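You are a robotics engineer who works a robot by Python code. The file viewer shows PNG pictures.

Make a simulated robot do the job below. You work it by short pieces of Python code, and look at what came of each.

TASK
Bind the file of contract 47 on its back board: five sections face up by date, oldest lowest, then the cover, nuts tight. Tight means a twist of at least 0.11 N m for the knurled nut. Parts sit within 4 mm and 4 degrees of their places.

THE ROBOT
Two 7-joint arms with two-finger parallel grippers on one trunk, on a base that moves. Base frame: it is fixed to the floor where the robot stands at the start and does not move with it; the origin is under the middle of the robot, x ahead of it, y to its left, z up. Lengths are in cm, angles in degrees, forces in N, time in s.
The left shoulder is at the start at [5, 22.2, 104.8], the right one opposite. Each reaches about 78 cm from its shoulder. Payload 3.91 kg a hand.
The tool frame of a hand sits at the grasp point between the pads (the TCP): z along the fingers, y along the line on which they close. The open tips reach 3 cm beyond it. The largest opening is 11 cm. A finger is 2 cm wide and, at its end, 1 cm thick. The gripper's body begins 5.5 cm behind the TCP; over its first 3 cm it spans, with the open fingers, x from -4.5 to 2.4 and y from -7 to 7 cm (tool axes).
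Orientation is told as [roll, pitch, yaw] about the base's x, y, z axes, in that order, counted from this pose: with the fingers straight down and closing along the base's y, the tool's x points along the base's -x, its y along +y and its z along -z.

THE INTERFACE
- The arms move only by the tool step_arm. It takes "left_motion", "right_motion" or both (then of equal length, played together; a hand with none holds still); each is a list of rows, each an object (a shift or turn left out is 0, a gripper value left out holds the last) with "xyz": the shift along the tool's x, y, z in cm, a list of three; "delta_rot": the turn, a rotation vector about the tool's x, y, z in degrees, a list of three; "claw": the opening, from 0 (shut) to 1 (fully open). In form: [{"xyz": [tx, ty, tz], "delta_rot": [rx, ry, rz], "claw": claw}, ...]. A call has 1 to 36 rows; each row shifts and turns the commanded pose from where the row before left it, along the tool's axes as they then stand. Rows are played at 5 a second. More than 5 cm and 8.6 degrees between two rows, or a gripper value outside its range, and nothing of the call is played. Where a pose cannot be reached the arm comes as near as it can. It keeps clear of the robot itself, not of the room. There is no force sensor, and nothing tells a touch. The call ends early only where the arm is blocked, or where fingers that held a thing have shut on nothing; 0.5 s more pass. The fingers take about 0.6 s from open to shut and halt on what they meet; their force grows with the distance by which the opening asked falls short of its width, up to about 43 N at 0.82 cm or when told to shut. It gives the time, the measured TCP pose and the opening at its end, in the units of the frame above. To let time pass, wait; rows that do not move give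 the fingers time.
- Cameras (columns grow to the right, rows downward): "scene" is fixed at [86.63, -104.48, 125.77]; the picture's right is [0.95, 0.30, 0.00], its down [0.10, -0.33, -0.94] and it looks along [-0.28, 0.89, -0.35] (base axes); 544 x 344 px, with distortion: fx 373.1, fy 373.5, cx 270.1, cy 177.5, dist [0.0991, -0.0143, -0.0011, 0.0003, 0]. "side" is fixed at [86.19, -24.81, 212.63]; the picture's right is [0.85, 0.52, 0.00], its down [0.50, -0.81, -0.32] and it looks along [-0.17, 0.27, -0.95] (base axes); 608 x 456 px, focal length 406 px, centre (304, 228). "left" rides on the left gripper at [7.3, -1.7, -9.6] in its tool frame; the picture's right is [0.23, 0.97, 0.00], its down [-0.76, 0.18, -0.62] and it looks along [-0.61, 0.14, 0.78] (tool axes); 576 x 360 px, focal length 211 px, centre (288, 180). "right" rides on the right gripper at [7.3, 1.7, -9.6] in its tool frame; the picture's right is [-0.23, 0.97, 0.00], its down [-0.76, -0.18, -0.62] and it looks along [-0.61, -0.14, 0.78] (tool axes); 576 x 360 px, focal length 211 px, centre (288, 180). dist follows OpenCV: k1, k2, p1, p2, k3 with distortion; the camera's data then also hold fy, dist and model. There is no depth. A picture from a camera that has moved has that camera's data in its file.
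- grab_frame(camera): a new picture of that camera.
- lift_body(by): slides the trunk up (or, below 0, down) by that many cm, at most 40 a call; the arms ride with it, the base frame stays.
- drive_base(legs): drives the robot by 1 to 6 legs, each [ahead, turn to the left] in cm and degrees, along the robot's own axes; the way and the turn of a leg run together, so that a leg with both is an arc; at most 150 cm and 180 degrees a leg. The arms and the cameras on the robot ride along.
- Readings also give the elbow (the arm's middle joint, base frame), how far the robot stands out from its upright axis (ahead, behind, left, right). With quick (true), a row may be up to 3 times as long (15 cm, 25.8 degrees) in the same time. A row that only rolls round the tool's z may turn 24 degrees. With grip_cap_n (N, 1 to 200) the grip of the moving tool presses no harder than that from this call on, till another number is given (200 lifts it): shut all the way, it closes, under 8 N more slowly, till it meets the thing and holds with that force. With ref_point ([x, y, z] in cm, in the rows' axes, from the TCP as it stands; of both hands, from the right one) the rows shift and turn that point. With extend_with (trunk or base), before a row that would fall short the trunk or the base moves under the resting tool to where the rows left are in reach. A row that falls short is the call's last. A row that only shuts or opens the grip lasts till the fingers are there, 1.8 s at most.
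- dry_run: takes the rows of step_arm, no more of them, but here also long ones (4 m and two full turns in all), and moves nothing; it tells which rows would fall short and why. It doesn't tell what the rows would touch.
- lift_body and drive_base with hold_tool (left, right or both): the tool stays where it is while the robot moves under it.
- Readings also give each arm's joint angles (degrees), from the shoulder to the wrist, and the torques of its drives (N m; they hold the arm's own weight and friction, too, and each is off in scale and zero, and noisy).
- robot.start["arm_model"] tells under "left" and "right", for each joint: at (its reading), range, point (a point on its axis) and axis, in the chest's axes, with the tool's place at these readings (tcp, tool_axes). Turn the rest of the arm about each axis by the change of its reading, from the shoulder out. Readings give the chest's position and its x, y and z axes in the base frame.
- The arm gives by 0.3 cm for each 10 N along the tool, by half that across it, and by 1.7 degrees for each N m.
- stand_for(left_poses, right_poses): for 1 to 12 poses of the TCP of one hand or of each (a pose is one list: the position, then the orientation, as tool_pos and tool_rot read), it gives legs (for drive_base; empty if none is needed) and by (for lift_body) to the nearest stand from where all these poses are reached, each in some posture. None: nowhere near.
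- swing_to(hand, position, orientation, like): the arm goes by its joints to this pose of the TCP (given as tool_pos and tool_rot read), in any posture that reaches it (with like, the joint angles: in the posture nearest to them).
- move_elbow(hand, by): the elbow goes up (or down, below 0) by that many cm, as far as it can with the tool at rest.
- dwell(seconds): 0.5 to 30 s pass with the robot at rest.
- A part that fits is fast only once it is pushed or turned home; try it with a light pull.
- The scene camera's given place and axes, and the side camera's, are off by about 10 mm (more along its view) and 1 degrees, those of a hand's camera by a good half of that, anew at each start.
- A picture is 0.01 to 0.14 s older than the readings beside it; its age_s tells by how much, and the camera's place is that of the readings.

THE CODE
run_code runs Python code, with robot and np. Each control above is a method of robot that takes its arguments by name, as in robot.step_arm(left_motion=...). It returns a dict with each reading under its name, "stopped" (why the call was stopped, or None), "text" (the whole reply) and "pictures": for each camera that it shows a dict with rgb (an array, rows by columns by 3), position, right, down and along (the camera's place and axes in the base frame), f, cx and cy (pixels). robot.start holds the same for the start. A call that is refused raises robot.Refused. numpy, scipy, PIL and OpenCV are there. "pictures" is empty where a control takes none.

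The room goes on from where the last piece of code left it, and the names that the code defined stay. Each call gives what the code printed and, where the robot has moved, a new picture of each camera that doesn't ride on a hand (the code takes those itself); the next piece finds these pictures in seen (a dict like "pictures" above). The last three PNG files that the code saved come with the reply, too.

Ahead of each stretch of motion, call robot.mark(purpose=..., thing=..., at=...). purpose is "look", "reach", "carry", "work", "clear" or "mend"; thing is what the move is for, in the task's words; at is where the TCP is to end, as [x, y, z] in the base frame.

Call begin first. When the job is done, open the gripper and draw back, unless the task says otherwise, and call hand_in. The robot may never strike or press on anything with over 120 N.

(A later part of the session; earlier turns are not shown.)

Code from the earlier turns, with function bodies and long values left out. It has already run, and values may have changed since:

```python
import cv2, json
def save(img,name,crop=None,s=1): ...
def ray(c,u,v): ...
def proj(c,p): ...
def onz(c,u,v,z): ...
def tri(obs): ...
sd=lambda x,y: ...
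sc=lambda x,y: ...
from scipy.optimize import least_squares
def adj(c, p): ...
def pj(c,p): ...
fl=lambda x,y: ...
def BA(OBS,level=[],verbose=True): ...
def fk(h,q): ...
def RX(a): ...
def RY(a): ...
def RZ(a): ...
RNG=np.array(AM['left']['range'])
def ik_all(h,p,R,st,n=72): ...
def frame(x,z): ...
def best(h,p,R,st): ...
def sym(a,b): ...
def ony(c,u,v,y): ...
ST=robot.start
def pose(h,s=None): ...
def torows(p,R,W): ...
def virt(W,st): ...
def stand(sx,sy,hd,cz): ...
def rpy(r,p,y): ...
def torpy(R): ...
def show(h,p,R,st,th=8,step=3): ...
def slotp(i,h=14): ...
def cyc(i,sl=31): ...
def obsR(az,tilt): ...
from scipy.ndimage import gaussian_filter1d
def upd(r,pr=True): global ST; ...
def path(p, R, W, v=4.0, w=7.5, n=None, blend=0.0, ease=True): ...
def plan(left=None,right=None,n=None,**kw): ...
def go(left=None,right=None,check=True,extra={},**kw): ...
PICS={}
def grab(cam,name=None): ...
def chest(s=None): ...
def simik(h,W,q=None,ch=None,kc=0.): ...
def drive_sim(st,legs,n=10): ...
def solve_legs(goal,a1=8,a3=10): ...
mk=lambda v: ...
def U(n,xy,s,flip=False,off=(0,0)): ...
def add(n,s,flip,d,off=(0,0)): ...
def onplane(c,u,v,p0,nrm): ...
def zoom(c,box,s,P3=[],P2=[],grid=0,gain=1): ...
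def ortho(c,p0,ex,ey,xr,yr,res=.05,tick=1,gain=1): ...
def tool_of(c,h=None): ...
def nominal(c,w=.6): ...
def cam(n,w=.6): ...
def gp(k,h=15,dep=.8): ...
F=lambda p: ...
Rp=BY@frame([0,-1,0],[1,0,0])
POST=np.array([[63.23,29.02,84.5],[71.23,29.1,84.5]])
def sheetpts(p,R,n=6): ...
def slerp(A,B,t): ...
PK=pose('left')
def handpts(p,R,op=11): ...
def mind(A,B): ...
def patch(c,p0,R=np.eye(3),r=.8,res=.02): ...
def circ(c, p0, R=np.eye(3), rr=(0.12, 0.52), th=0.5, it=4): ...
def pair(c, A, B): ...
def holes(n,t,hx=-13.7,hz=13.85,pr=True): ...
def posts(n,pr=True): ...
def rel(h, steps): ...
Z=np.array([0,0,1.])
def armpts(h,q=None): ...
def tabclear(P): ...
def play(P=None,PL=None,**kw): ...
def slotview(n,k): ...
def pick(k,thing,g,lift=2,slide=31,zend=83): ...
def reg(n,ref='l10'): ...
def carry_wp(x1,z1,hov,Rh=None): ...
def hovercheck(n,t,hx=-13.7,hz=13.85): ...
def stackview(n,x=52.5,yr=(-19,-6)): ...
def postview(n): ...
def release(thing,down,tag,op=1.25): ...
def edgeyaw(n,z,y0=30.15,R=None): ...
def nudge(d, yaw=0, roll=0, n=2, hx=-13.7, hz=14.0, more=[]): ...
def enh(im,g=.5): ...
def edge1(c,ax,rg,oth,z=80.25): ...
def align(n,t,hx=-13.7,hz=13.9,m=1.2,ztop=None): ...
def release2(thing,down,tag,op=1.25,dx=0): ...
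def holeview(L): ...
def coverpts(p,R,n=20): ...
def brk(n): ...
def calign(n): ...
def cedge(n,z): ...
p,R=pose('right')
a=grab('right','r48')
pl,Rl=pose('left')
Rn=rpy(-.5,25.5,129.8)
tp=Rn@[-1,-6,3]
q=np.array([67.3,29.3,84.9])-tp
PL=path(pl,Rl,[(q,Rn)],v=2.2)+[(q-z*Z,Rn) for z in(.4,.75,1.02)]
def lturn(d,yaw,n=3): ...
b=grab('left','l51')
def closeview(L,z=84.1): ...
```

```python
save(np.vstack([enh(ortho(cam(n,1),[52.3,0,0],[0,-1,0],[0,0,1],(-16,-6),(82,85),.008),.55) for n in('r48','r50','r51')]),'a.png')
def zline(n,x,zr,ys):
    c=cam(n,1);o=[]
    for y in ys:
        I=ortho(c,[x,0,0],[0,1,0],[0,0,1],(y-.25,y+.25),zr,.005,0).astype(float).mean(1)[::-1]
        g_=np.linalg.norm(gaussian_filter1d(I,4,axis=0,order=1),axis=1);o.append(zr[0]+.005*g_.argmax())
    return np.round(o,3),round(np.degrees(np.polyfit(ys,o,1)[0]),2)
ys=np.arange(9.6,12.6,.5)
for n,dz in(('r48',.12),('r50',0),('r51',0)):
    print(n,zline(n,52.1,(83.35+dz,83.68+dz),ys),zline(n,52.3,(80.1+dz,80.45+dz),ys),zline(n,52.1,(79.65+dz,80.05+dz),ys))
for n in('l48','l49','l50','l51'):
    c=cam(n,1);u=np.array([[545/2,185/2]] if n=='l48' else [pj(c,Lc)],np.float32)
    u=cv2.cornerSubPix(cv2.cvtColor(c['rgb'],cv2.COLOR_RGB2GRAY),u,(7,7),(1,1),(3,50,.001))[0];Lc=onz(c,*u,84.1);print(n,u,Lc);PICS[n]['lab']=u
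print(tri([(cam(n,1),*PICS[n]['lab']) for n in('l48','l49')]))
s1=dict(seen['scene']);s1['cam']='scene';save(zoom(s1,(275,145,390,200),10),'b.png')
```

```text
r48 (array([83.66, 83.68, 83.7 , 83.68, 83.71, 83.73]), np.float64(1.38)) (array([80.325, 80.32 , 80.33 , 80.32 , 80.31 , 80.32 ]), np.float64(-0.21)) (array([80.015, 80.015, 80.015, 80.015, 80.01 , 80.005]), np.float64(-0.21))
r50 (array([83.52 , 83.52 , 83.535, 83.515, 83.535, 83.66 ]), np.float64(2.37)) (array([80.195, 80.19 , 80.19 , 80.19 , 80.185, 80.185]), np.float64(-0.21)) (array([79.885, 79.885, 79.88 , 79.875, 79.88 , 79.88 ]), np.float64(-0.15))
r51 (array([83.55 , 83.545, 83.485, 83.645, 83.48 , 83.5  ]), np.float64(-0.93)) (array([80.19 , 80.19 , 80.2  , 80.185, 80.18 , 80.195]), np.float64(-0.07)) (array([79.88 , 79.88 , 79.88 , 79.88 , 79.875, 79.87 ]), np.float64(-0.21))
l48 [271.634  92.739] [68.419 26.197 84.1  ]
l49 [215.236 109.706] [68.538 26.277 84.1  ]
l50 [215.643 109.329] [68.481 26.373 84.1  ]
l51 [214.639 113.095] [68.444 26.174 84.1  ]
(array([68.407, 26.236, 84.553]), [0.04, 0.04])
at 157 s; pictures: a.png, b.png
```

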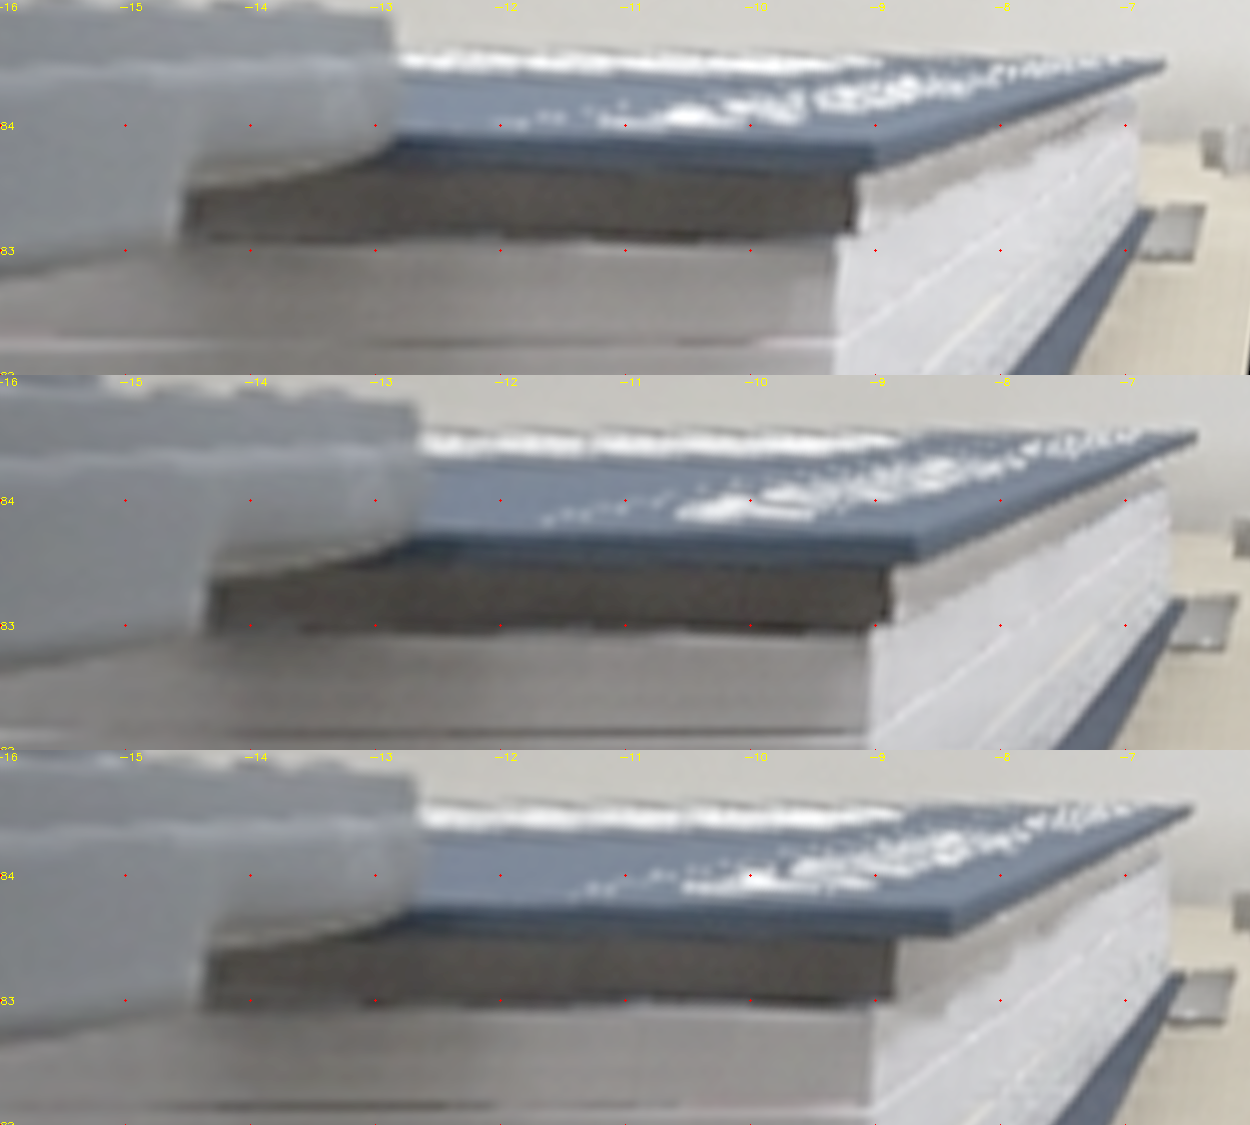

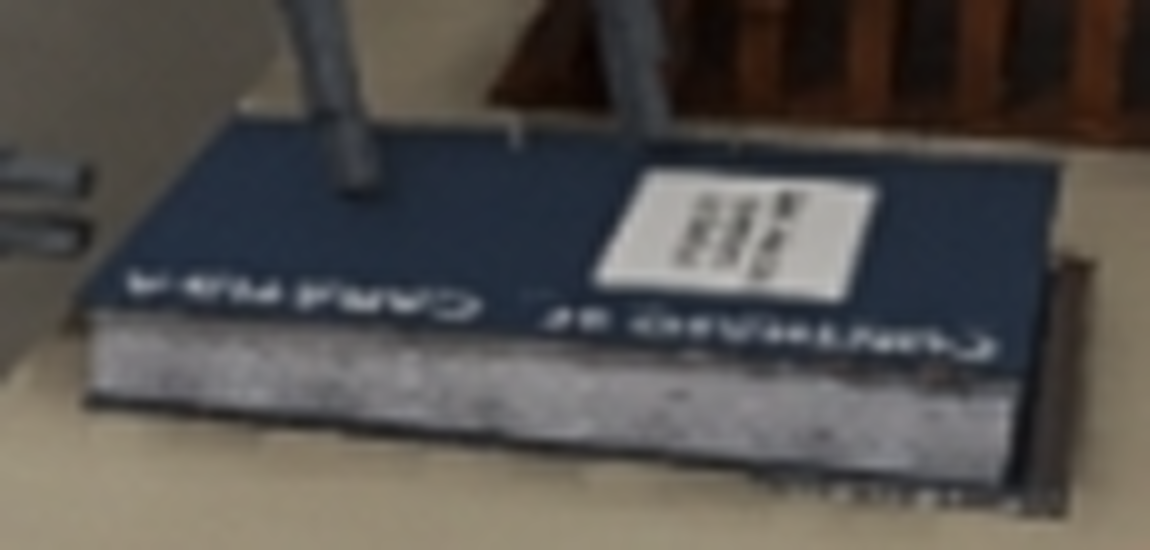

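```python
def farslope(n):
    c=cam(n,1);ys=np.arange(10,26,1.);o=[]
    for y in ys:
        I=ortho(c,[82.7,0,0],[0,1,0],[0,0,1],(y-.5,y+.5),(83.3,85.0),.01,0).astype(float).mean(1)[:,0]
        bg=I[:15].mean();i=np.argmax(I<.8*bg);o.append(85-.01*i)
    s=least_squares(lambda v:v[0]+v[1]*(ys-9)-o,[84,0],loss='soft_l1',f_scale=.02);print(n,'far edge z %.2f slope %.2f'%(s.x[0],np.degrees(s.x[1])),np.round(o,2))
lturn([.2,.2,0],0,4);print(ST['left_joint torques'])
grab('right','r52');b=grab('left','l52')
for n in('r48','r50','r51','r52'): farslope(n)
save(np.vstack([enh(ortho(cam(n,1),[52.3,0,0],[0,-1,0],[0,0,1],(-16,-6),(82,85),.008),.55) for n in('r51','r52')]),'a.png');save(closeview(('l51','l52')),'c.png')
```

```text
t 157.7 stopped None base [28.78, 38.62, 12.6] chest 116.91 {"left joints allow a turn about the tool's z of": [240.0, -150.0]}
  left [62.8, 25.53, 87.27] [-0.7, 25.8, 131.0] 11.0 q [84.5, -13.1, -109.9, 93.8, -120.1, 56.4, 57.7] el [58.08, 58.84, 113.43]
  right [48.12, 13.11, 85.33] [-90.0, 5.2, 90.6] 0.92 q [-25.2, 61.9, -81.3, 119.0, 80.1, 106.3, -150.9] el [37.64, -8.65, 102.75]
[10.54, 1.01, 4.52, -0.78, -0.41, 0.0, -0.09]
r48 far edge z 83.93 slope -1.27 [83.9  83.7  84.01 84.02 84.05 84.05 83.78 83.65 83.56 83.59 83.59 83.6  83.66 83.61 83.65 83.67]
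r50 far edge z 84.39 slope -2.33 [84.12 83.89 84.29 84.31 84.31 84.3  83.9  83.77 84.32 83.7  84.34 83.72 84.34 83.72 84.31 83.72]
r51 far edge z 84.39 slope -2.29 [84.14 83.86 84.29 84.32 84.32 84.31 83.89 83.76 84.34 83.7  84.34 83.72 84.35 83.73 84.33 83.73]
r52 far edge z 84.39 slope -2.38 [84.16 83.87 84.29 84.32 84.3  84.3  83.9  83.77 84.31 83.72 84.33 83.74 84.33 83.73 84.3  83.71]
at 158 s; pictures: scene, side, a.png, c.png
```

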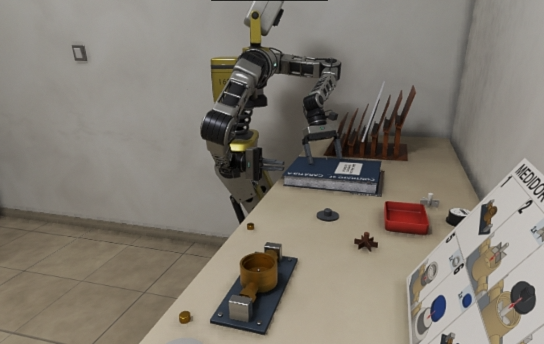

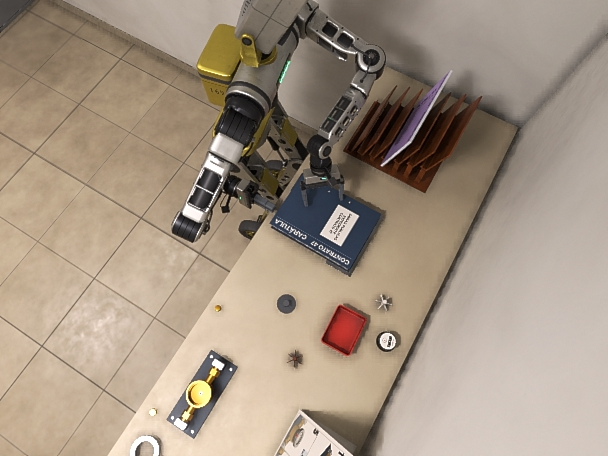

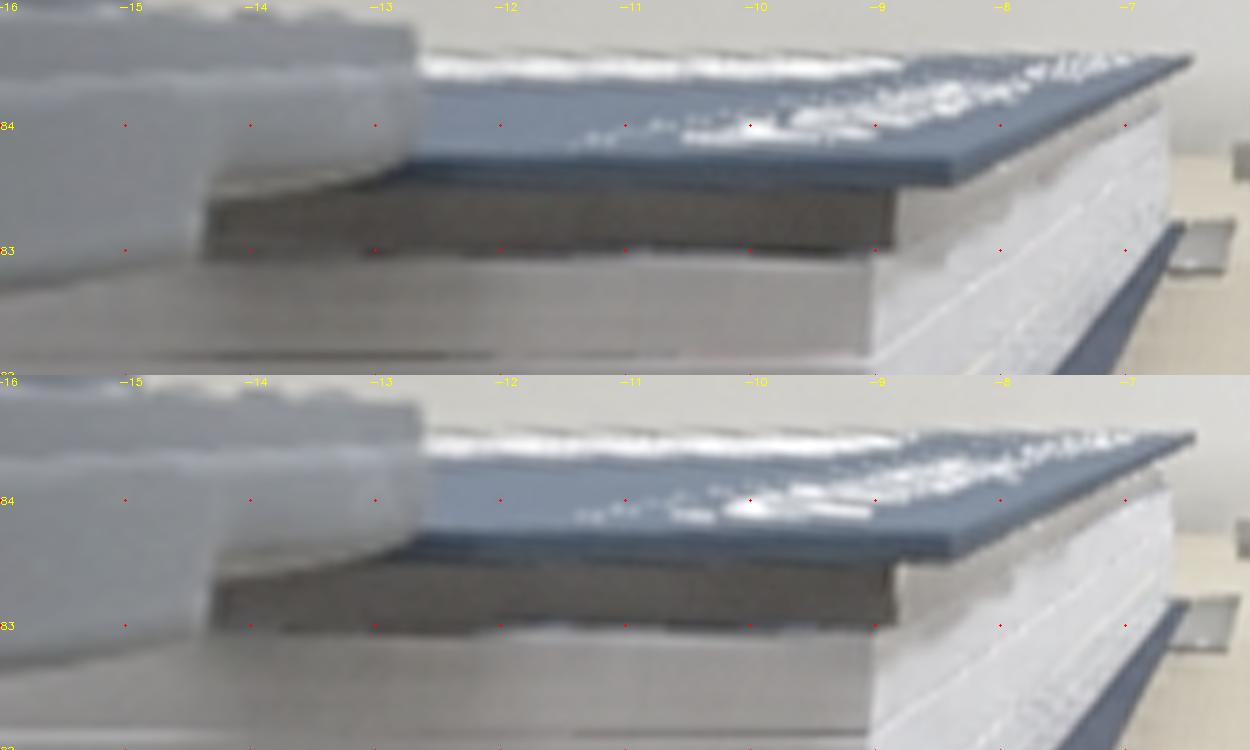

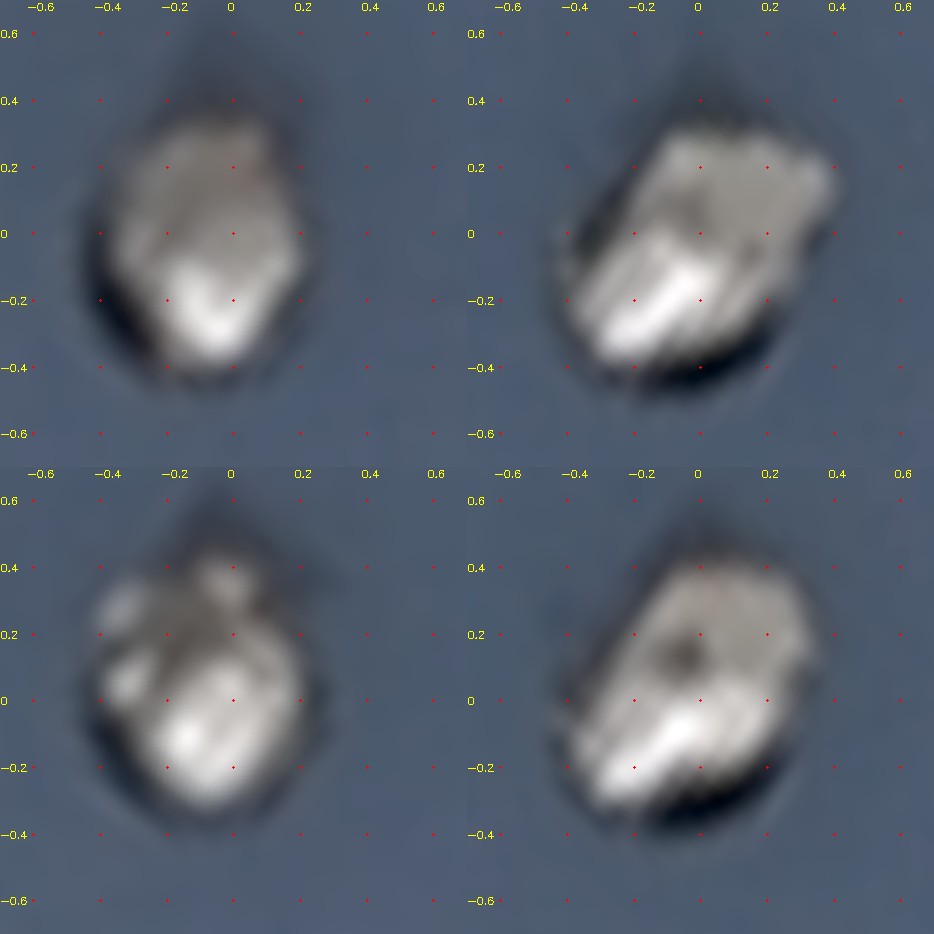

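```python
lturn([0,.16,0],0,3);print(ST['left_joint torques'])
grab('right','r53');b=grab('left','l53')
farslope('r53')
save(np.vstack([enh(ortho(cam(n,1),[52.3,0,0],[0,-1,0],[0,0,1],(-16,-6),(82,85),.008),.55) for n in('r52','r53')]),'a.png');save(closeview(('l52','l53')),'c.png')
```

```text
t 158.6 stopped None base [28.79, 38.62, 12.6] chest 116.9 {"left joints allow a turn about the tool's z of": [240.0, -150.0]}
  left [63.07, 25.76, 87.28] [-0.3, 26.0, 131.3] 11.0 q [84.3, -12.5, -109.9, 93.9, -120.1, 55.9, 57.4] el [58.4, 59.25, 113.01]
  right [48.15, 13.12, 85.33] [-89.9, 5.2, 90.6] 0.92 q [-25.2, 61.9, -81.3, 119.0, 80.0, 106.3, -150.9] el [37.64, -8.65, 102.75]
[10.1, 0.2, 4.89, 0.33, -0.27, 0.02, -0.12]
r53 far edge z 83.73 slope -1.71 [83.7  83.48 83.83 83.84 83.84 83.81 83.5  83.38 83.34 83.32 83.35 83.31 83.36 83.31 83.34 83.33]
at 159 s; pictures: scene, side, a.png, c.png
```

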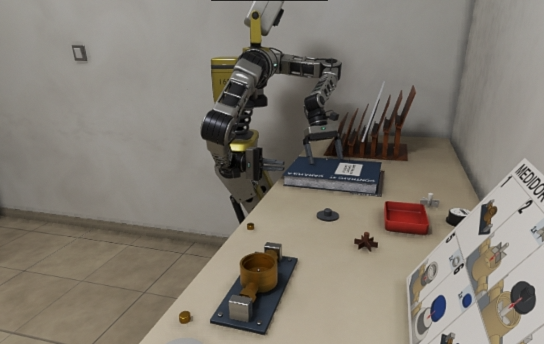

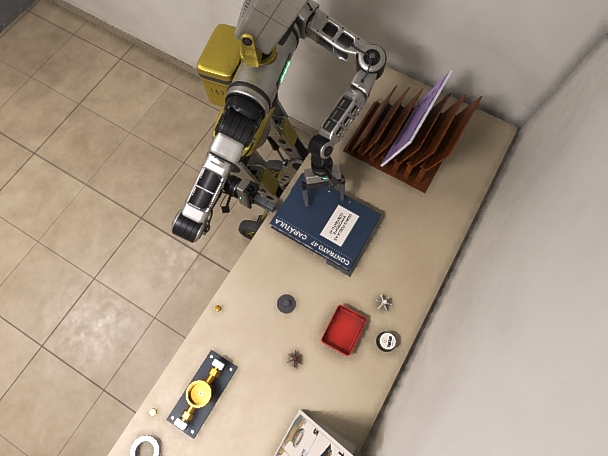

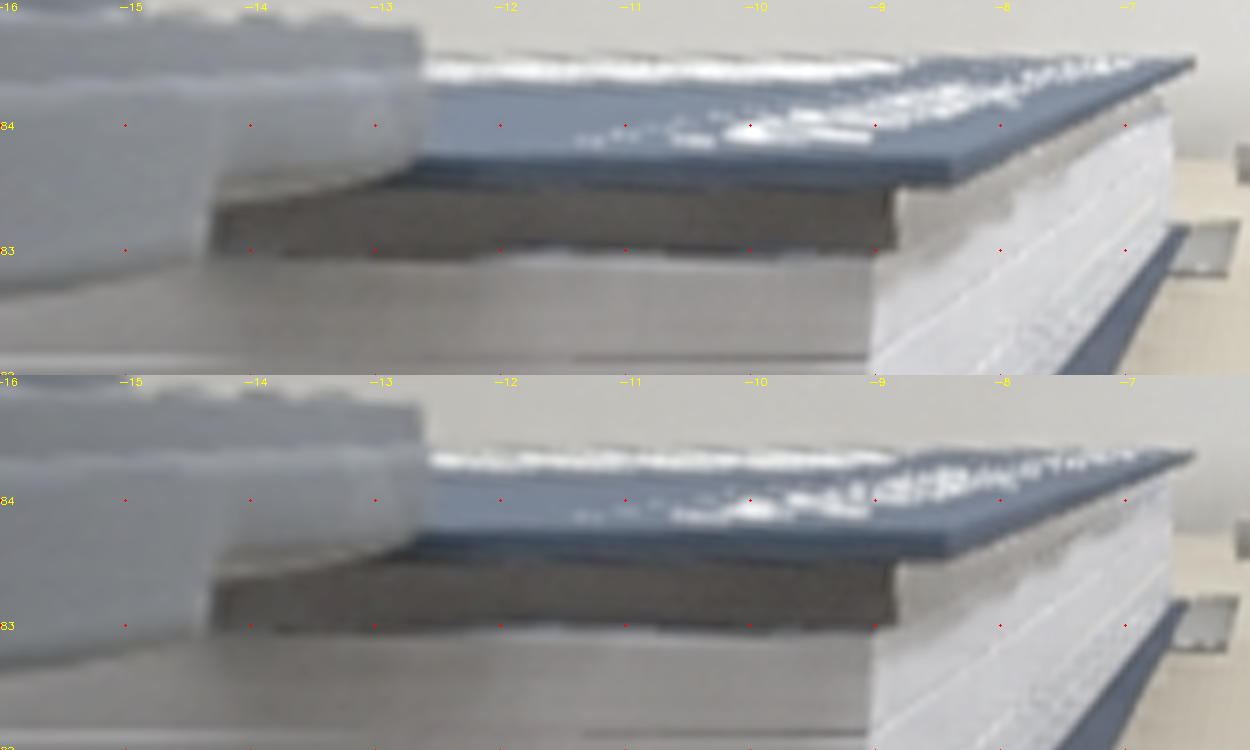

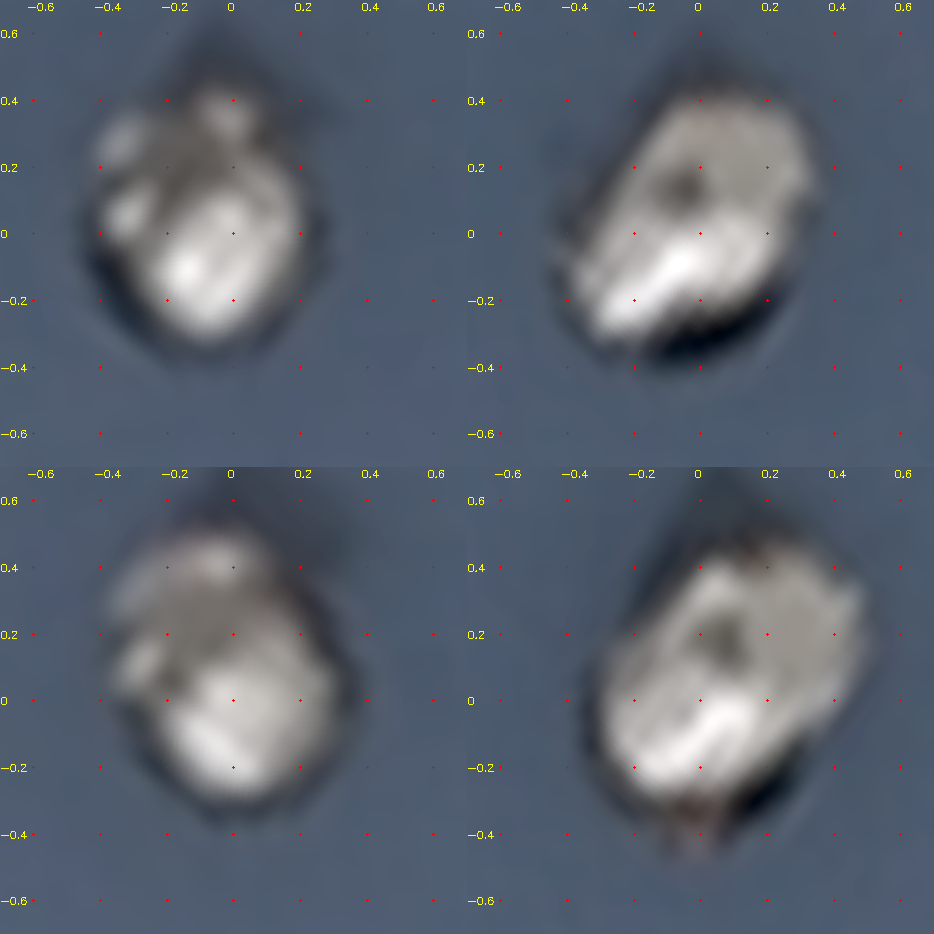

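```python
STB=(30,10,10,117)
def b2a(p,R,st=STB):
    x,y,h=ST['robot x, y, heading'];M=RZ(h-st[2]);return M@(np.array(p,float)-[st[0],st[1],0])+[x,y,0],M@R
N1=np.array([52.92,-23.45,80.]);N2=np.array([54.14,-58.31,80.])
pr=b2a(N1+[0,0,16],rpy(0,0,-20));print(pr[0])
seq=[(np.array([48,10,93.]),slerp(Rp,pr[1],.15)),pr]
for nm,Wv in(('n1',[(N1+[0,0,3.2],rpy(0,0,-20)),(N1+[3,10,14],rpy(0,0,-10))]),('n2',[(N2+[0,0,3.2],rpy(0,0,-80))])):
    print(nm,robot.dry_run(right_motion=torows(*pose('right'),seq+[b2a(*w) for w in Wv]))['text'])
PR=path(*pose('right'),[seq[0]+(4.0,),seq[1]+(4.0,)],blend=1);n=len(PR)
pl,Rl=pose('left');PL=path(pl,Rl,[(pl+[0,0,3],Rl),(np.array([58,36,103.]),PK[1])],v=2,blend=.6);PL+=[PL[-1]]*(n-len(PL))
print(n,tabclear(PR),min(mind(handpts(*l_[:2]),handpts(w[0],w[1],4)) for l_,w in zip(PL,PR)),[w[0].round(1) for w in PR[:3]])
robot.mark(purpose='clear',thing='cover',at=F(pr[0]))
play(PR,PL)
b=grab('left','l54');save(b['rgb'],'a.png',None,2)
```

```text
[53.204  6.244 96.   ]
n1 right hand would fall short: row 2, 3, 4 (row 2: joint 4 at its end (1 is at the shoulder); short by 7.0 cm and 108.0 degrees; the last pose is in reach with the trunk moved by -20.0 cm; with extend_with the robot looks for a place from which the rows are in reach)
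n2 right hand would fall short: row 2, 3 (row 2: joint 4 at its end (1 is at the shoulder); short by 7.0 cm and 108.0 degrees; another posture of the arm reaches the last pose; with extend_with the robot looks for a place from which the rows are in reach)
20 6.22 9.773824479844713 [array([48.1, 12.8, 86.2]), array([48.1, 12.1, 87.8]), array([48.1, 11.2, 90.1])]
Traceback (most recent call last):
  File "code81", line 14, in <module>
    play(PR,PL)
    ~~~~^^^^^^^
  File "code31", line 13, in play
    assert 'every row' in t,t
           ^^^^^^^^^^^^^^^^
AssertionError: right hand would fall short: row 5, 6, 7, 8, 9, 10, 11, 12, 13, 14, 15, 16, 17, 18, 19 (row 5: joint 4 at its end (1 is at the shoulder); short by 0.4 cm and 2.0 degrees; the last pose is in reach with the trunk moved by -15.0 cm; with extend_with the robot looks for a place from which the rows are in reach)
at 159 s; pictures: scene, side
```

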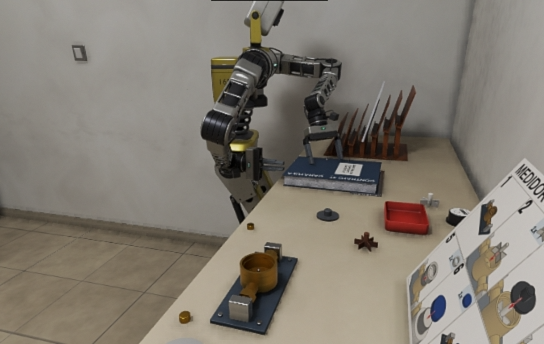

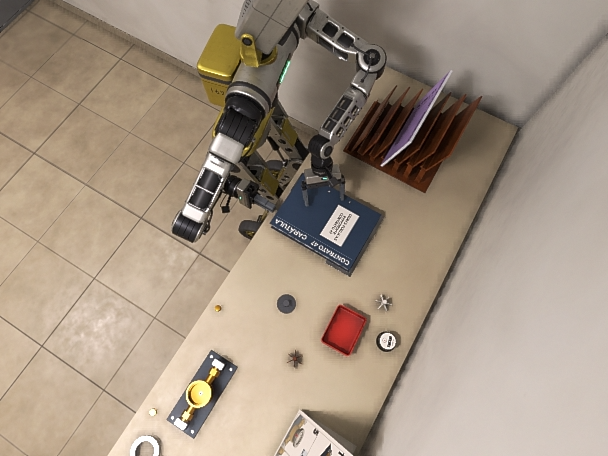

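```python
STB=stand(33.5,-9,10,117);print(STB)
P1=np.array([63.35,28.85,84.7]);P2=np.array([71.35,28.9,84.7])
for nm,p in(('n1',N1+[0,0,3.2]),('n2',N2+[0,0,3.2]),('p1',P1+[0,0,3]),('p2',P2+[0,0,3])):
    Q,m,E,El=ik_all('right',p,rpy(0,0,0),STB);k=np.where((np.minimum(Q[:,:6]-RNG[:6,0],RNG[:6,1]-Q[:,:6]).min(1)>8)&(Q[:,5]>0))[0]
    print(nm);[print('  ',Q[i].round(),E[i].round()) for i in k[::5]]
pr=b2a([55,-28,92],rpy(0,0,-10));print(pr[0])
seq=[(np.array([48,8,89.5]),slerp(Rp,pr[1],.05)),(np.array([54,1,92.]),slerp(Rp,pr[1],.4)),pr]
for nm,Wv in(('n1',[(N1+[0,0,3.2],rpy(0,0,-10)),(N1+[4,3,11],rpy(0,0,-10))]),('n2',[(N2+[0,0,3.2],rpy(0,0,-80))])):
    print(nm,robot.dry_run(right_motion=torows(*pose('right'),seq+[b2a(*w,STB) for w in Wv]))['text'])
```

```text
(np.float64(24.72097169073311), np.float64(11.994491228536369), 10, 117)
n1
   [ 85. -15. 122. 130. 116.  69.  68.] [ 61.   2. 113.]
   [103.  -1. 135. 130. 112.  48.  57.] [ 63.  -5. 122.]
   [ -45.   51.   29.  130. -125.   91. -155.] [ 26. -34. 103.]
   [ -44.  137.  -29.  130. -147.   10.  -72.] [ 53. -27. 131.]
   [ -26.  117.  -32.  130. -113.   29. -118.] [ 45. -34. 128.]
   [  28.  102.  -72.  130. -112.   50. -132.] [ 37. -38. 121.]
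n2
   [ -19.   63.   42.   46. -122.   87.  133.] [ 36. -36. 105.]
   [  -5.   57.   53.   46. -146.   94.  126.] [ 38. -34. 102.]
   [ 38.  47.  89.  46. 143.  93.  98.] [ 49. -30. 102.]
   [ 52.  48. 102.  46. 120.  86.  92.] [ 52. -30. 105.]
   [ 66.  51. 114.  46.  97.  76.  89.] [ 53. -30. 109.]
   [ 80.  56. 126.  46.  74.  66.  89.] [ 53. -32. 113.]
   [ 94.  63. 137.  46.  48.  58.  95.] [ 51. -33. 116.]
   [-40.  74.  30.  46. -91.  73. 137.] [ 35. -38. 110.]
   [ -24.   66.   38.   46. -113.   83.  135.] [ 35. -37. 106.]
   [-48. 100. -28.  46. -17.  52. 120.] [ 43. -37. 118.]
   [ 30.  93. -82.  46. -46.  57. 130.] [ 39. -38. 117.]
p1
   [ 102.  -14. -127.   74.  -64.   57.  -94.] [ 60.   4. 122.]
   [  89.   -7. -109.   74.  -86.   71.  -90.] [ 61.   2. 116.]
   [  74.   -5.  -90.   74. -105.   86.  -91.] [ 61.   0. 109.]
   [  60.   -7.  -72.   74. -126.  100.  -98.] [ 58.   1. 103.]
p2
   [  94.  -15. -126.   51.  -62.   65. -112.] [ 60.   5. 118.]
   [  84.  -10. -105.   51.  -85.   76. -109.] [ 61.   3. 114.]
   [  74.   -9.  -84.   51. -108.   86. -110.] [ 60.   3. 109.]
   [  63.  -12.  -63.   51. -130.   96. -115.] [ 58.   3. 105.]
[55.488  1.793 92.   ]
n1 right hand would fall short: row 2, 3, 4, 5 (row 2: joint 4 at its end (1 is at the shoulder); short by 3.9 cm and 18.0 degrees; another posture of the arm reaches the last pose; with extend_with the robot looks for a place from which the rows are in reach)
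n2 right hand would fall short: row 2, 3, 4 (row 2: joint 4 at its end (1 is at the shoulder); short by 3.9 cm and 18.0 degrees; another posture of the arm reaches the last pose; with extend_with the robot looks for a place from which the rows are in reach)
at 159 s; pictures: scene, side
```

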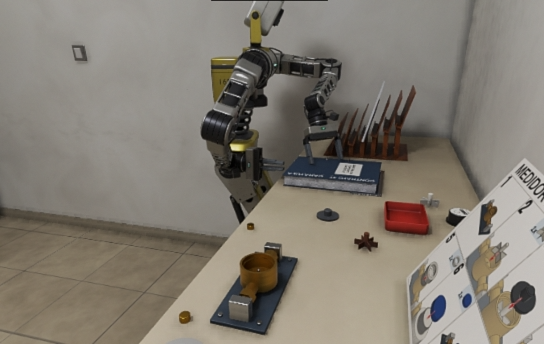

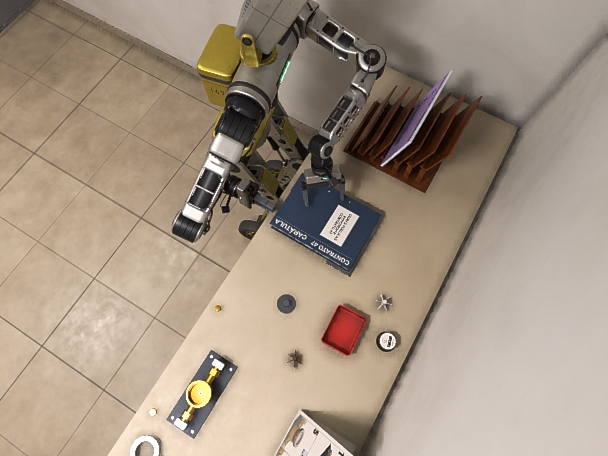

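```python
def wp(w,R,op=None): return (np.array(w,float)+19*R[:,2],R,op)
for yaw in(-10,30,60):
    Rq=rpy(0,0,yaw)
    seq=[wp([30,6,90],Rp),wp([38,-6,97],slerp(Rp,Rq,.2)),wp([48,-11,107],slerp(Rp,Rq,.6)),wp([55,-12,113],Rq)]
    Wv=[(N2+[0,0,3.2],rpy(0,0,-80))]
    print(yaw,[w[0].round() for w in seq],robot.dry_run(right_motion=torows(*pose('right'),seq+[b2a(*w,STB) for w in Wv]))['text'][:150])
    S_=simik('right',path(*pose('right'),seq,blend=1));print(S_[len(S_)//2],S_[-1])
    S_=simik('right',path(*pose('right'),seq+[b2a(*w,STB) for w in Wv],blend=1));print(S_[-1])
```

```text
-10 [array([49.,  6., 90.]), array([ 56., -10.,  92.]), array([ 58., -18.,  92.]), array([ 55., -12.,  94.])] every row is in reach
(array([-25.675, 125.264, -79.125, 128.023, 130.582,  70.889, -54.905]), array([ 51.126,  -5.554, 130.784])) (array([ 15.106, 135.047, -73.581, 116.707, 128.265, -34.355,  -8.005]), array([ 39.058,  -5.166, 136.074]))
(array([  4.972,  94.41 , -62.317,  48.19 , 138.874, -54.947,  29.263]), array([ 46.042, -11.197, 117.505]))
30 [array([49.,  6., 90.]), array([56., -8., 92.]), array([ 59., -15.,  92.]), array([ 55., -12.,  94.])] right hand would fall short: row 5 (row 5: joint 1, 7 at its end (1 is at the shoulder); short by 1.3 cm and 6.0 degrees; another posture of the arm r
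(array([-28.809, 126.896, -77.829, 127.053, 121.078,  68.598, -64.716]), array([ 52.133,  -4.854, 130.99 ])) (array([-49.412, 153.637, -71.46 , 116.702,  65.259,  43.737,  36.797]), array([ 61.411,   7.57 , 133.226]))
(array([-96.072, 123.428, -52.761,  48.195,  69.791,  64.206, 168.988]), array([ 58.767,  -4.109, 114.106]))
60 [array([49.,  6., 90.]), array([56., -7., 91.]), array([ 59., -13.,  92.]), array([ 55., -12.,  94.])] right hand would fall short: row 5 (row 5: joint 1, 7 at its end (1 is at the shoulder); short by 1.2 cm and 6.0 degrees; another posture of the arm r
(array([-30.596, 126.857, -77.378, 126.51 , 114.176,  69.918, -74.712]), array([ 52.565,  -4.765, 130.706])) (array([-53.358, 154.802, -72.176, 116.698,  68.978,  47.287,   4.7  ]), array([ 62.562,   8.365, 132.004]))
(array([-98.795, 124.542, -54.804,  48.195,  74.342,  66.058, 168.327]), array([ 59.015,  -3.771, 113.39 ]))
at 159 s; pictures: scene, side
```

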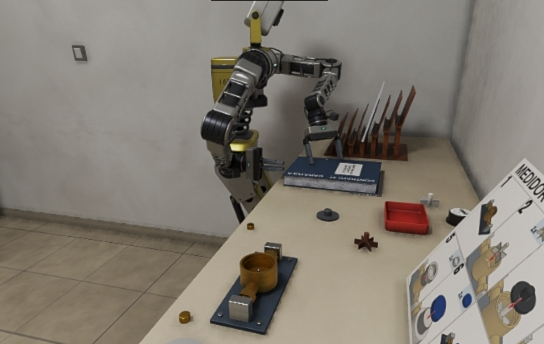

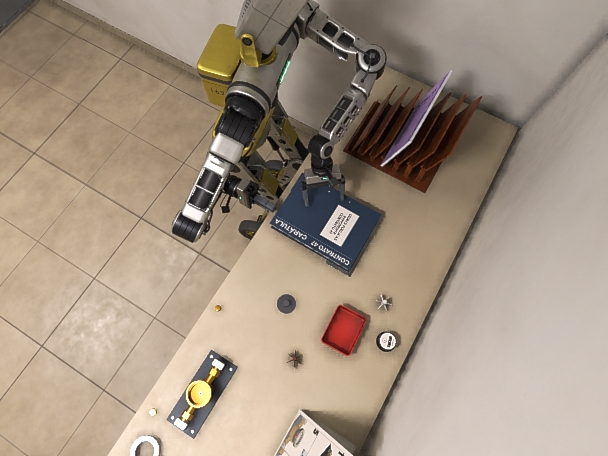

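```python
def chain(Rq,mids,end):
    return [wp(w,slerp(Rp,Rq,t)) for w,t in mids]+[wp(end,Rq)]
for yaw in(90,50):
  for mids,end in (([([30,10,89],0),([45,-2,92],.05),([60,-8,100],.4)],[66,-10,111]),([([30,10,89],0),([48,5,92],.05),([65,0,100],.4)],[70,-2,111]),([([30,6,88.5],0),([40,-10,92],.05),([52,-18,100],.4)],[57,-20,111])):
    seq=chain(rpy(0,0,yaw),mids,end)
    S_=simik('right',path(*pose('right'),seq,blend=1));print(yaw,end,S_[-1][0].round(),S_[-1][1].round(),robot.dry_run(right_motion=torows(*pose('right'),seq))['text'][:100])
    Wv=[(N2+[0,0,3.2],rpy(0,0,yaw)),(N2+[3,3,13],rpy(0,0,yaw+10)),([72,-15,94],rpy(0,0,160)),(P2+[0,0,5],rpy(0,0,225))]
    S_=simik('right',path(*pose('right'),seq+[b2a(*w,STB) for w in Wv[:1]],blend=1));print('    n2',S_[-1][0].round())
    S_=simik('right',path(*pose('right'),seq+[b2a(*w,STB) for w in Wv],blend=1));print('    p2',S_[-1][0].round())
```

```text
90 [66, -10, 111] [  0. 122. -47. 103. 122. -43. -92.] [ 46.  -7. 131.] every row is in reach
    n2 [  11.   94.  -68.   48.  137.  -55. -140.]
    p2 [ -84.  194.   56.   52.  119.  -67. -156.]
90 [70, -2, 111] [ -42.  157.  -39.  108.  204.  -28. -142.] [ 60.   9. 136.] every row is in reach
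    n2 [ -62.  108.  -34.   48.  189.  -50. -161.]
    p2 [ -70.  213.   13.   52.  178.  -55. -179.]
90 [57, -20, 111] [-59. 142. -71.  95.  63.  52. -17.] [ 62.   3. 128.] every row is in reach
    n2 [-88. 120. -47.  48.  56.  59.   2.]
    p2 [-71. 228. -21.  52.  41.  60. -17.]
50 [66, -10, 111] [-23. 136. -46. 104. 161. -30. -80.] [ 53.  -1. 135.] every row is in reach
    n2 [ -24.   97.  -42.   48.  149.  -53. -104.]
    p2 [ -78.  198.   44.   52.  134.  -62. -161.]
50 [70, -2, 111] [ -55.  170.  -49.  108.  238.  -40. -127.] [ 64.  17. 132.] every row is in reach
    n2 [ -84.  118.  -44.   48.  228.  -57. -136.]
    p2 [ -69.  221.   -4.   52.  201.  -56. -189.]
50 [57, -20, 111] [-57. 142. -71.  95.  62.  51.  24.] [ 62.   3. 128.] every row is in reach
    n2 [-87. 119. -46.  48.  54.  59.  42.]
    p2 [-70. 224. -11.  52.  29.  58. -12.]
at 159 s; pictures: scene, side
```

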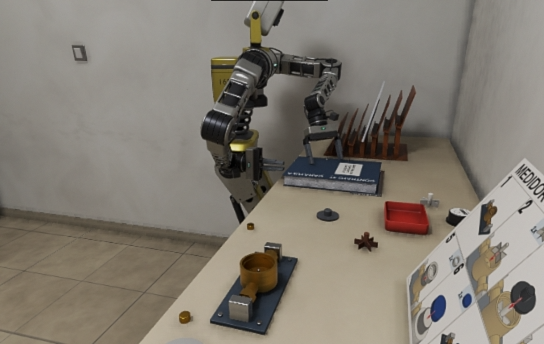

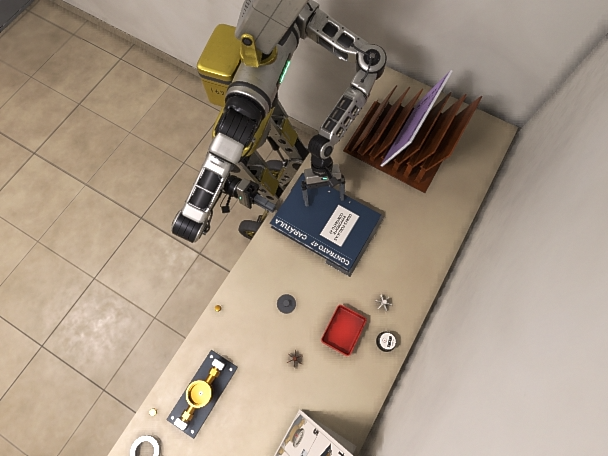

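```python
STN=(22,-14,-35,117);STP=(25,29,0,117)
def showb(h,p,R,st):
    Q,m,E,El=ik_all(h,p,R,st);k=np.where((np.minimum(Q[:,:6]-RNG[:6,0],RNG[:6,1]-Q[:,:6]).min(1)>8)&(Q[:,5]>0)&(Q[:,2]<0)&(Q[:,0]>20))[0]
    print(h,p);[print('  ',Q[i].round(),E[i].round()) for i in k[::4]]
showb('left',N1+[0,0,3.2],rpy(0,0,-156),STN);showb('right',N2+[0,0,3.2],rpy(0,0,-20),STN)
showb('left',P1+[0,0,3],rpy(0,0,-116),STP);showb('right',P2+[0,0,3],rpy(0,0,35),STP)
prR=b2a(N2+[0,0,14],rpy(0,0,-20),STN);prL=b2a(N1+[0,0,14],rpy(0,0,-156),STN);print(prR[0],prL[0],torpy(prR[1]),torpy(prL[1]))
q0=np.array(ST['right_joint angles']);q1=np.array([80,35,-90,75,-90,85,-155.]);o,B=chest()
for t in np.linspace(0,1,6):
    p,R,Ps,_=fk('right',q0+(q1-q0)*t);print((B@p+o).round(),np.round(torpy(B@R)),(B@Ps[5]+o).round())
for mids in ([([31,11,91],0),([52,8,95],.15),([70,14,103],.55)],[([31,12,91],0),([52,14,94],.1),([70,18,102],.5)]):
    seq=chain(prR[1],mids,prR[0]+[0,0,19]);S_=simik('right',path(*pose('right'),seq,blend=1))
    print([w[0].round() for w in seq],[s[0].round() for s in S_[::6]+S_[-1:]])
```

```text
left [ 52.92 -23.45  83.2 ]
   [  35.   32.  -62.  121. -133.  105.  131.] [60.  4. 96.]
   [  55.   37.  -84.  121. -122.   91.  142.] [ 65.   3. 103.]
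   [  76.   35. -107.  121. -114.   76.  150.] [ 68.  -0. 110.]
   [  94.   27. -126.  121. -107.   59.  157.] [ 68.  -4. 118.]
right [ 54.14 -58.31  83.2 ]
   [  98.   21. -137.   74.  -66.   51. -154.] [ 31. -59. 120.]
   [  88.   28. -117.   74.  -84.   63. -150.] [ 28. -61. 115.]
   [  75.   31.  -94.   74. -100.   75. -151.] [ 26. -61. 110.]
   [  61.   30.  -71.   74. -115.   87. -154.] [ 25. -59. 105.]
   [  50.   24.  -50.   74. -131.   97. -161.] [ 25. -56. 100.]
   [  42.   15.  -31.   74. -149.  105. -170.] [ 27. -52.  96.]
left [63.35 28.85 87.7 ]
   [  52.   11.  -67.   98. -126.  107.  138.] [ 54.  55. 100.]
   [  67.   15.  -84.   98. -112.   93.  145.] [ 57.  57. 106.]
   [  82.   14. -101.   98.  -99.   78.  149.] [ 59.  57. 113.]
   [  97.   10. -117.   98.  -86.   63.  150.] [ 60.  54. 120.]
   [ 109.    1. -132.   98.  -72.   48.  146.] [ 59.  50. 125.]
right [71.35 28.9  87.7 ]
   [ 107.   -3. -137.   78.  -56.   51. -154.] [ 59.  10. 124.]
   [  97.    5. -121.   78.  -75.   62. -148.] [ 60.   6. 120.]
   [  86.   10. -104.   78.  -91.   75. -146.] [ 60.   4. 114.]
   [  73.   11.  -86.   78. -106.   87. -148.] [ 58.   3. 109.]
   [  61.    8.  -68.   78. -122.   99. -153.] [ 56.   4. 103.]
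[83.183 32.476 94.   ] [56.618 55.081 94.   ] [0.0, 0.0, 27.600000000000005] [0.0, 0.0, -108.39999999999998]
[48. 13. 85.] [-90.   5.  91.] [29. 13. 85.]
[52. 23. 93.] [-134.    8.  110.] [40. 16. 80.]
[49. 29. 96.] [-177.   31.  117.] [53. 20. 79.]
[50. 32. 90.] [122.  53.  90.] [66. 24. 84.]
[62. 32. 84.] [47. 40. 41.] [78. 27. 94.]
[83. 30. 90.] [ 5.  5. 28.] [ 85.  30. 108.]
[array([50., 11., 91.]), array([70.,  6., 91.]), array([82., 10., 89.]), array([83., 32., 94.])] [array([ -25.,   64.,  -81.,  121.,   80.,  107., -150.]), array([  -8.,   90.,  -64.,  135.,  123.,   83., -132.]), array([  22.,   71.,  -43.,  121.,  199.,   73., -167.]), array([  52.,   28.,  -41.,   89.,  226.,  112., -163.]), array([  55.,   21.,  -39.,   81.,  229.,  115., -159.])]
[array([50., 12., 91.]), array([71., 13., 91.]), array([83., 14., 89.]), array([83., 32., 94.])] [array([ -25.,   64.,  -81.,  122.,   80.,  106., -150.]), array([  -5.,   78.,  -63.,  136.,  120.,   85., -147.]), array([  24.,   63.,  -46.,  121.,  188.,   78., -169.]), array([  48.,   30.,  -39.,   94.,  219.,  111., -167.]), array([  54.,   19.,  -36.,   81.,  225.,  117., -161.])]
at 159 s; pictures: none, as the robot has not moved
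```

```python
Rq=rpy(0,0,22);Rmid=frame([.75,0,.66],[.25,1,-.1])
WR=[(np.array([50,11,92.]),Rp,4.0),(np.array([66,12,99.]),slerp(Rp,Rmid,.6),4.0),(np.array([78,22,101.]),Rmid,4.0),(np.array([81,24,95.]),Rq,4.0)]
PR=path(*pose('right'),WR,blend=1.5);n=len(PR)
pl,Rl=pose('left');PL=path(pl,Rl,[(pl+[0,0,3],Rl,11),(np.array([57,36,101.]),rpy(0,20,150),4.0),(np.array([55.5,41,100.]),rpy(0,0,235),4.0)],v=2.5,blend=.8);print(len(PL));PL+=[PL[-1]]*(n-len(PL))
md=min(mind(handpts(l_[0],l_[1],l_[2]),handpts(w[0],w[1],4)) for l_,w in zip(PL,PR))
print(n,tabclear(PR),md,[w[0].round(1) for w in PL[:3]],simik('right',PR)[-1],simik('left',PL)[-1]);assert md>4
robot.mark(purpose='clear',thing='cover',at=F(PR[-1][0]))
play(PR,PL)
b=grab('left','l54');a=grab('right','r54');save(b['rgb'],'a.png',None,2);save(a['rgb'],'b.png',None,2)
```

```text
22
39 4.79 9.267945235379482 [array([63. , 25.8, 88.1]), array([62.9, 26.1, 89.5]), array([62.3, 27. , 91.4])] (array([  65.244,   46.493,  -60.362,   93.683, -106.354,  101.739, -148.111]), array([ 62.764,   2.257, 108.695])) (array([ 96.923,   8.243, -91.061, 118.278, -83.989,  86.701, 152.009]), array([ 57.036,  69.782, 120.452]))
Traceback (most recent call last):
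  File "code86", line 9, in <module>
    play(PR,PL)
    ~~~~^^^^^^^
  File "code31", line 12, in play
    t=robot.dry_run(**A)['text']
      ~~~~~~~~~~~~~^^^^^
Refused: the rows must be a list of 1 to 36 entries
at 159 s; pictures: none, as the robot has not moved
```

```python
PR=path(*pose('right'),WR,blend=1.5,n=36);PL=PL[:36]
rr=torows(*pose('right'),PR);print(max(np.linalg.norm(x['delta_rot']) for x in rr))
play(PR,PL)
b=grab('left','l54');a=grab('right','r54');save(b['rgb'],'a.png',None,2);save(a['rgb'],'b.png',None,2)
print(ST['stands out'])
```

```text
8.271630416325456
t 166.3 stopped None base [28.78, 38.62, 12.6] chest 117.07 {"left joints allow a turn about the tool's z of": [320.0, -20.0], "right joints allow a turn about the tool's z of": [320.0, -20.0]}
  left [55.57, 40.8, 99.88] [-0.3, 0.2, -125.1] 4.0 q [95.9, 7.7, -90.9, 117.6, -84.7, 87.6, 151.9] el [57.13, 69.82, 120.11]
  right [81.12, 24.22, 95.05] [-0.1, 0.3, 22.2] 3.98 q [72.0, 47.7, -70.5, 92.7, -101.7, 96.8, -147.2] el [62.98, 2.13, 110.94]
[52.9, 29.3, 29.9, 50.0]
at 166 s; pictures: scene, side, a.png, b.png
```

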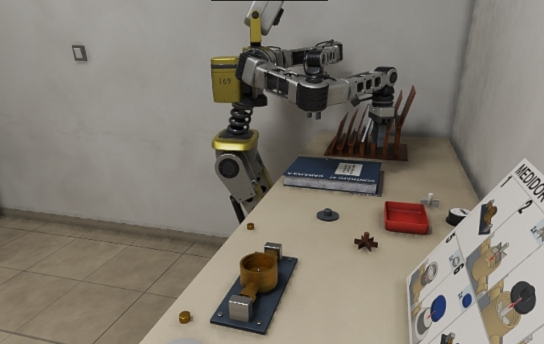

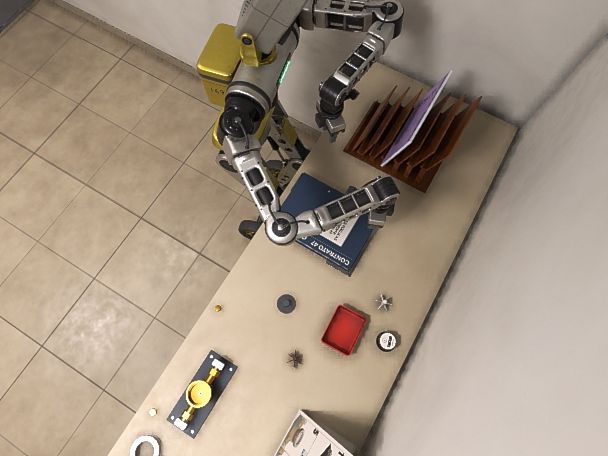

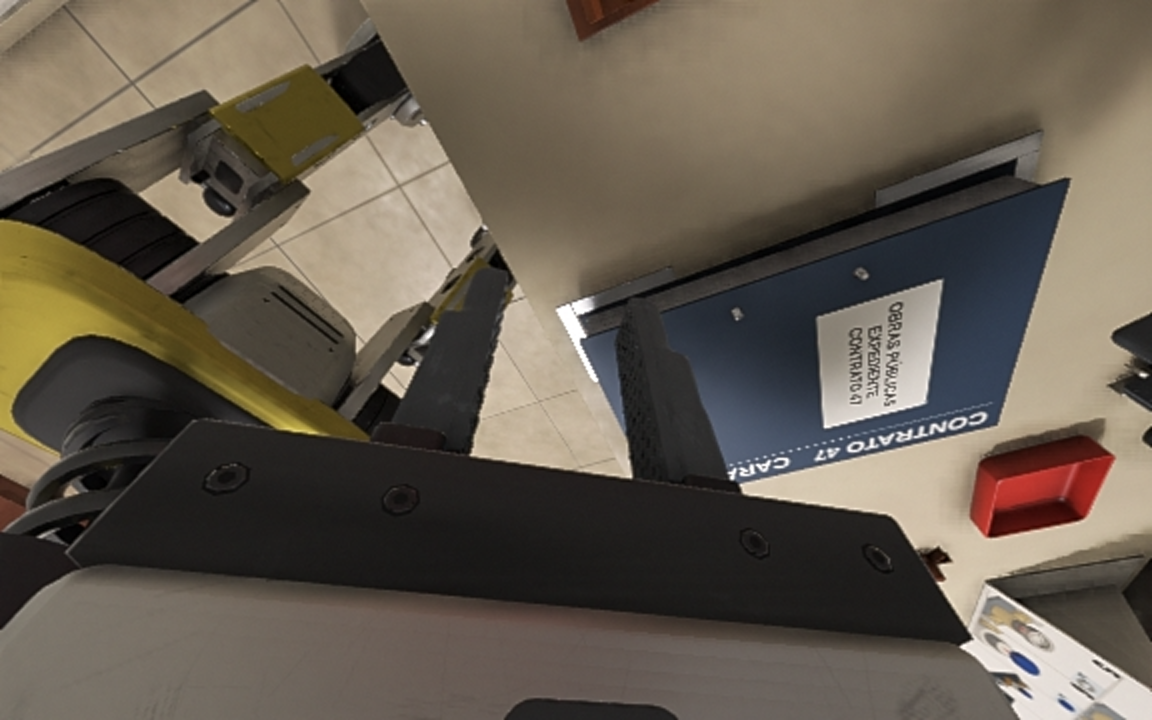

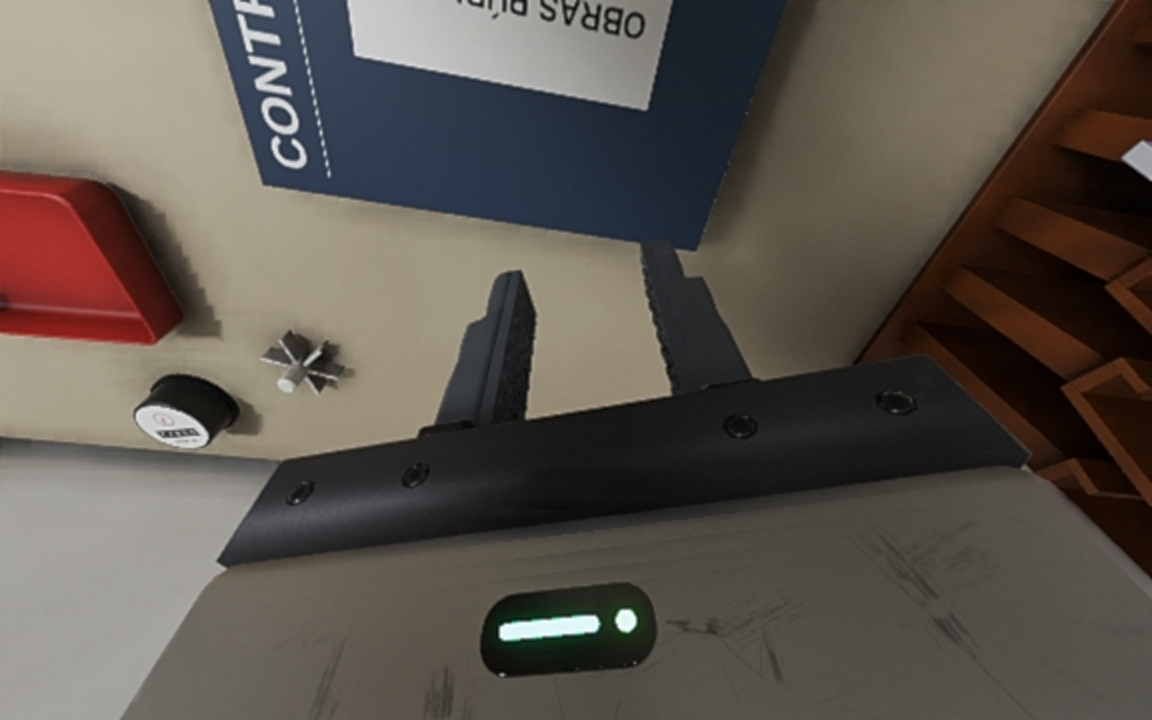

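```python
c=cam('r54');A_,B_=[onz(c,*U('r54',q,2)[2:],83.83) for q in((263,183),(697,250))];print(A_,B_,np.linalg.norm(A_-B_))
print(tri([(cam('r54'),)+U('r54',(697,250),2)[2:],(cam('l54'),)+U('l54',(1070,178),2)[2:]]),tri([(cam('r54'),)+U('r54',(263,183),2)[2:],(cam('l54'),)+U('l54',(998,426),2)[2:]]))
save(enh(ortho(cam('l54'),[0,30.6,0],[1,0,0],[0,0,1],(50,86),(78,87),.025),.6),'c.png')
st=ST['robot x, y, heading']
mk=lambda v:[[-9.,float(v[0])],[float(v[1]),0.],[6.,float(STN[2]-st[2]-v[0])]]
s=least_squares(lambda v:drive_sim(st,mk(v))[-1,:2]-[23,-13],[-105,50]);legs=mk(s.x);print(legs)
robot.mark(purpose='reach',thing='knurled nuts',at=F(N2+[0,0,3.3]))
upd(robot.drive_base(legs=legs))
b=grab('left','l55');a=grab('right','r55');save(b['rgb'],'a.png',None,2);save(a['rgb'],'b.png',None,2)
```

```text
[82.59   8.713 83.83 ] [82.51  30.998 83.83 ] 22.285062889726326
(array([82.469, 30.942, 84.05 ]), [0.05, 0.05]) (array([82.45 ,  9.03 , 84.282]), [0.05, 0.05])
[[-9.0, -105.20933937798397], [51.524851502286474, 0.0], [6.0, 57.609339377983964]]
t 176.3 stopped None base [25.29, -12.88, -32.0] chest 117.07 {}
  left [46.05, -29.81, 100.04] [-0.3, 0.3, -169.2] 4.0 q [95.9, 7.7, -90.9, 117.8, -84.7, 87.6, 152.5] el [67.45, -10.81, 120.16]
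  right [52.49, -59.74, 95.01] [0.0, 0.3, -22.5] 3.98 q [72.0, 47.8, -70.4, 92.7, -101.7, 96.8, -147.2] el [23.71, -62.77, 110.88]
at 176 s; pictures: scene, side, c.png, a.png, b.png
```

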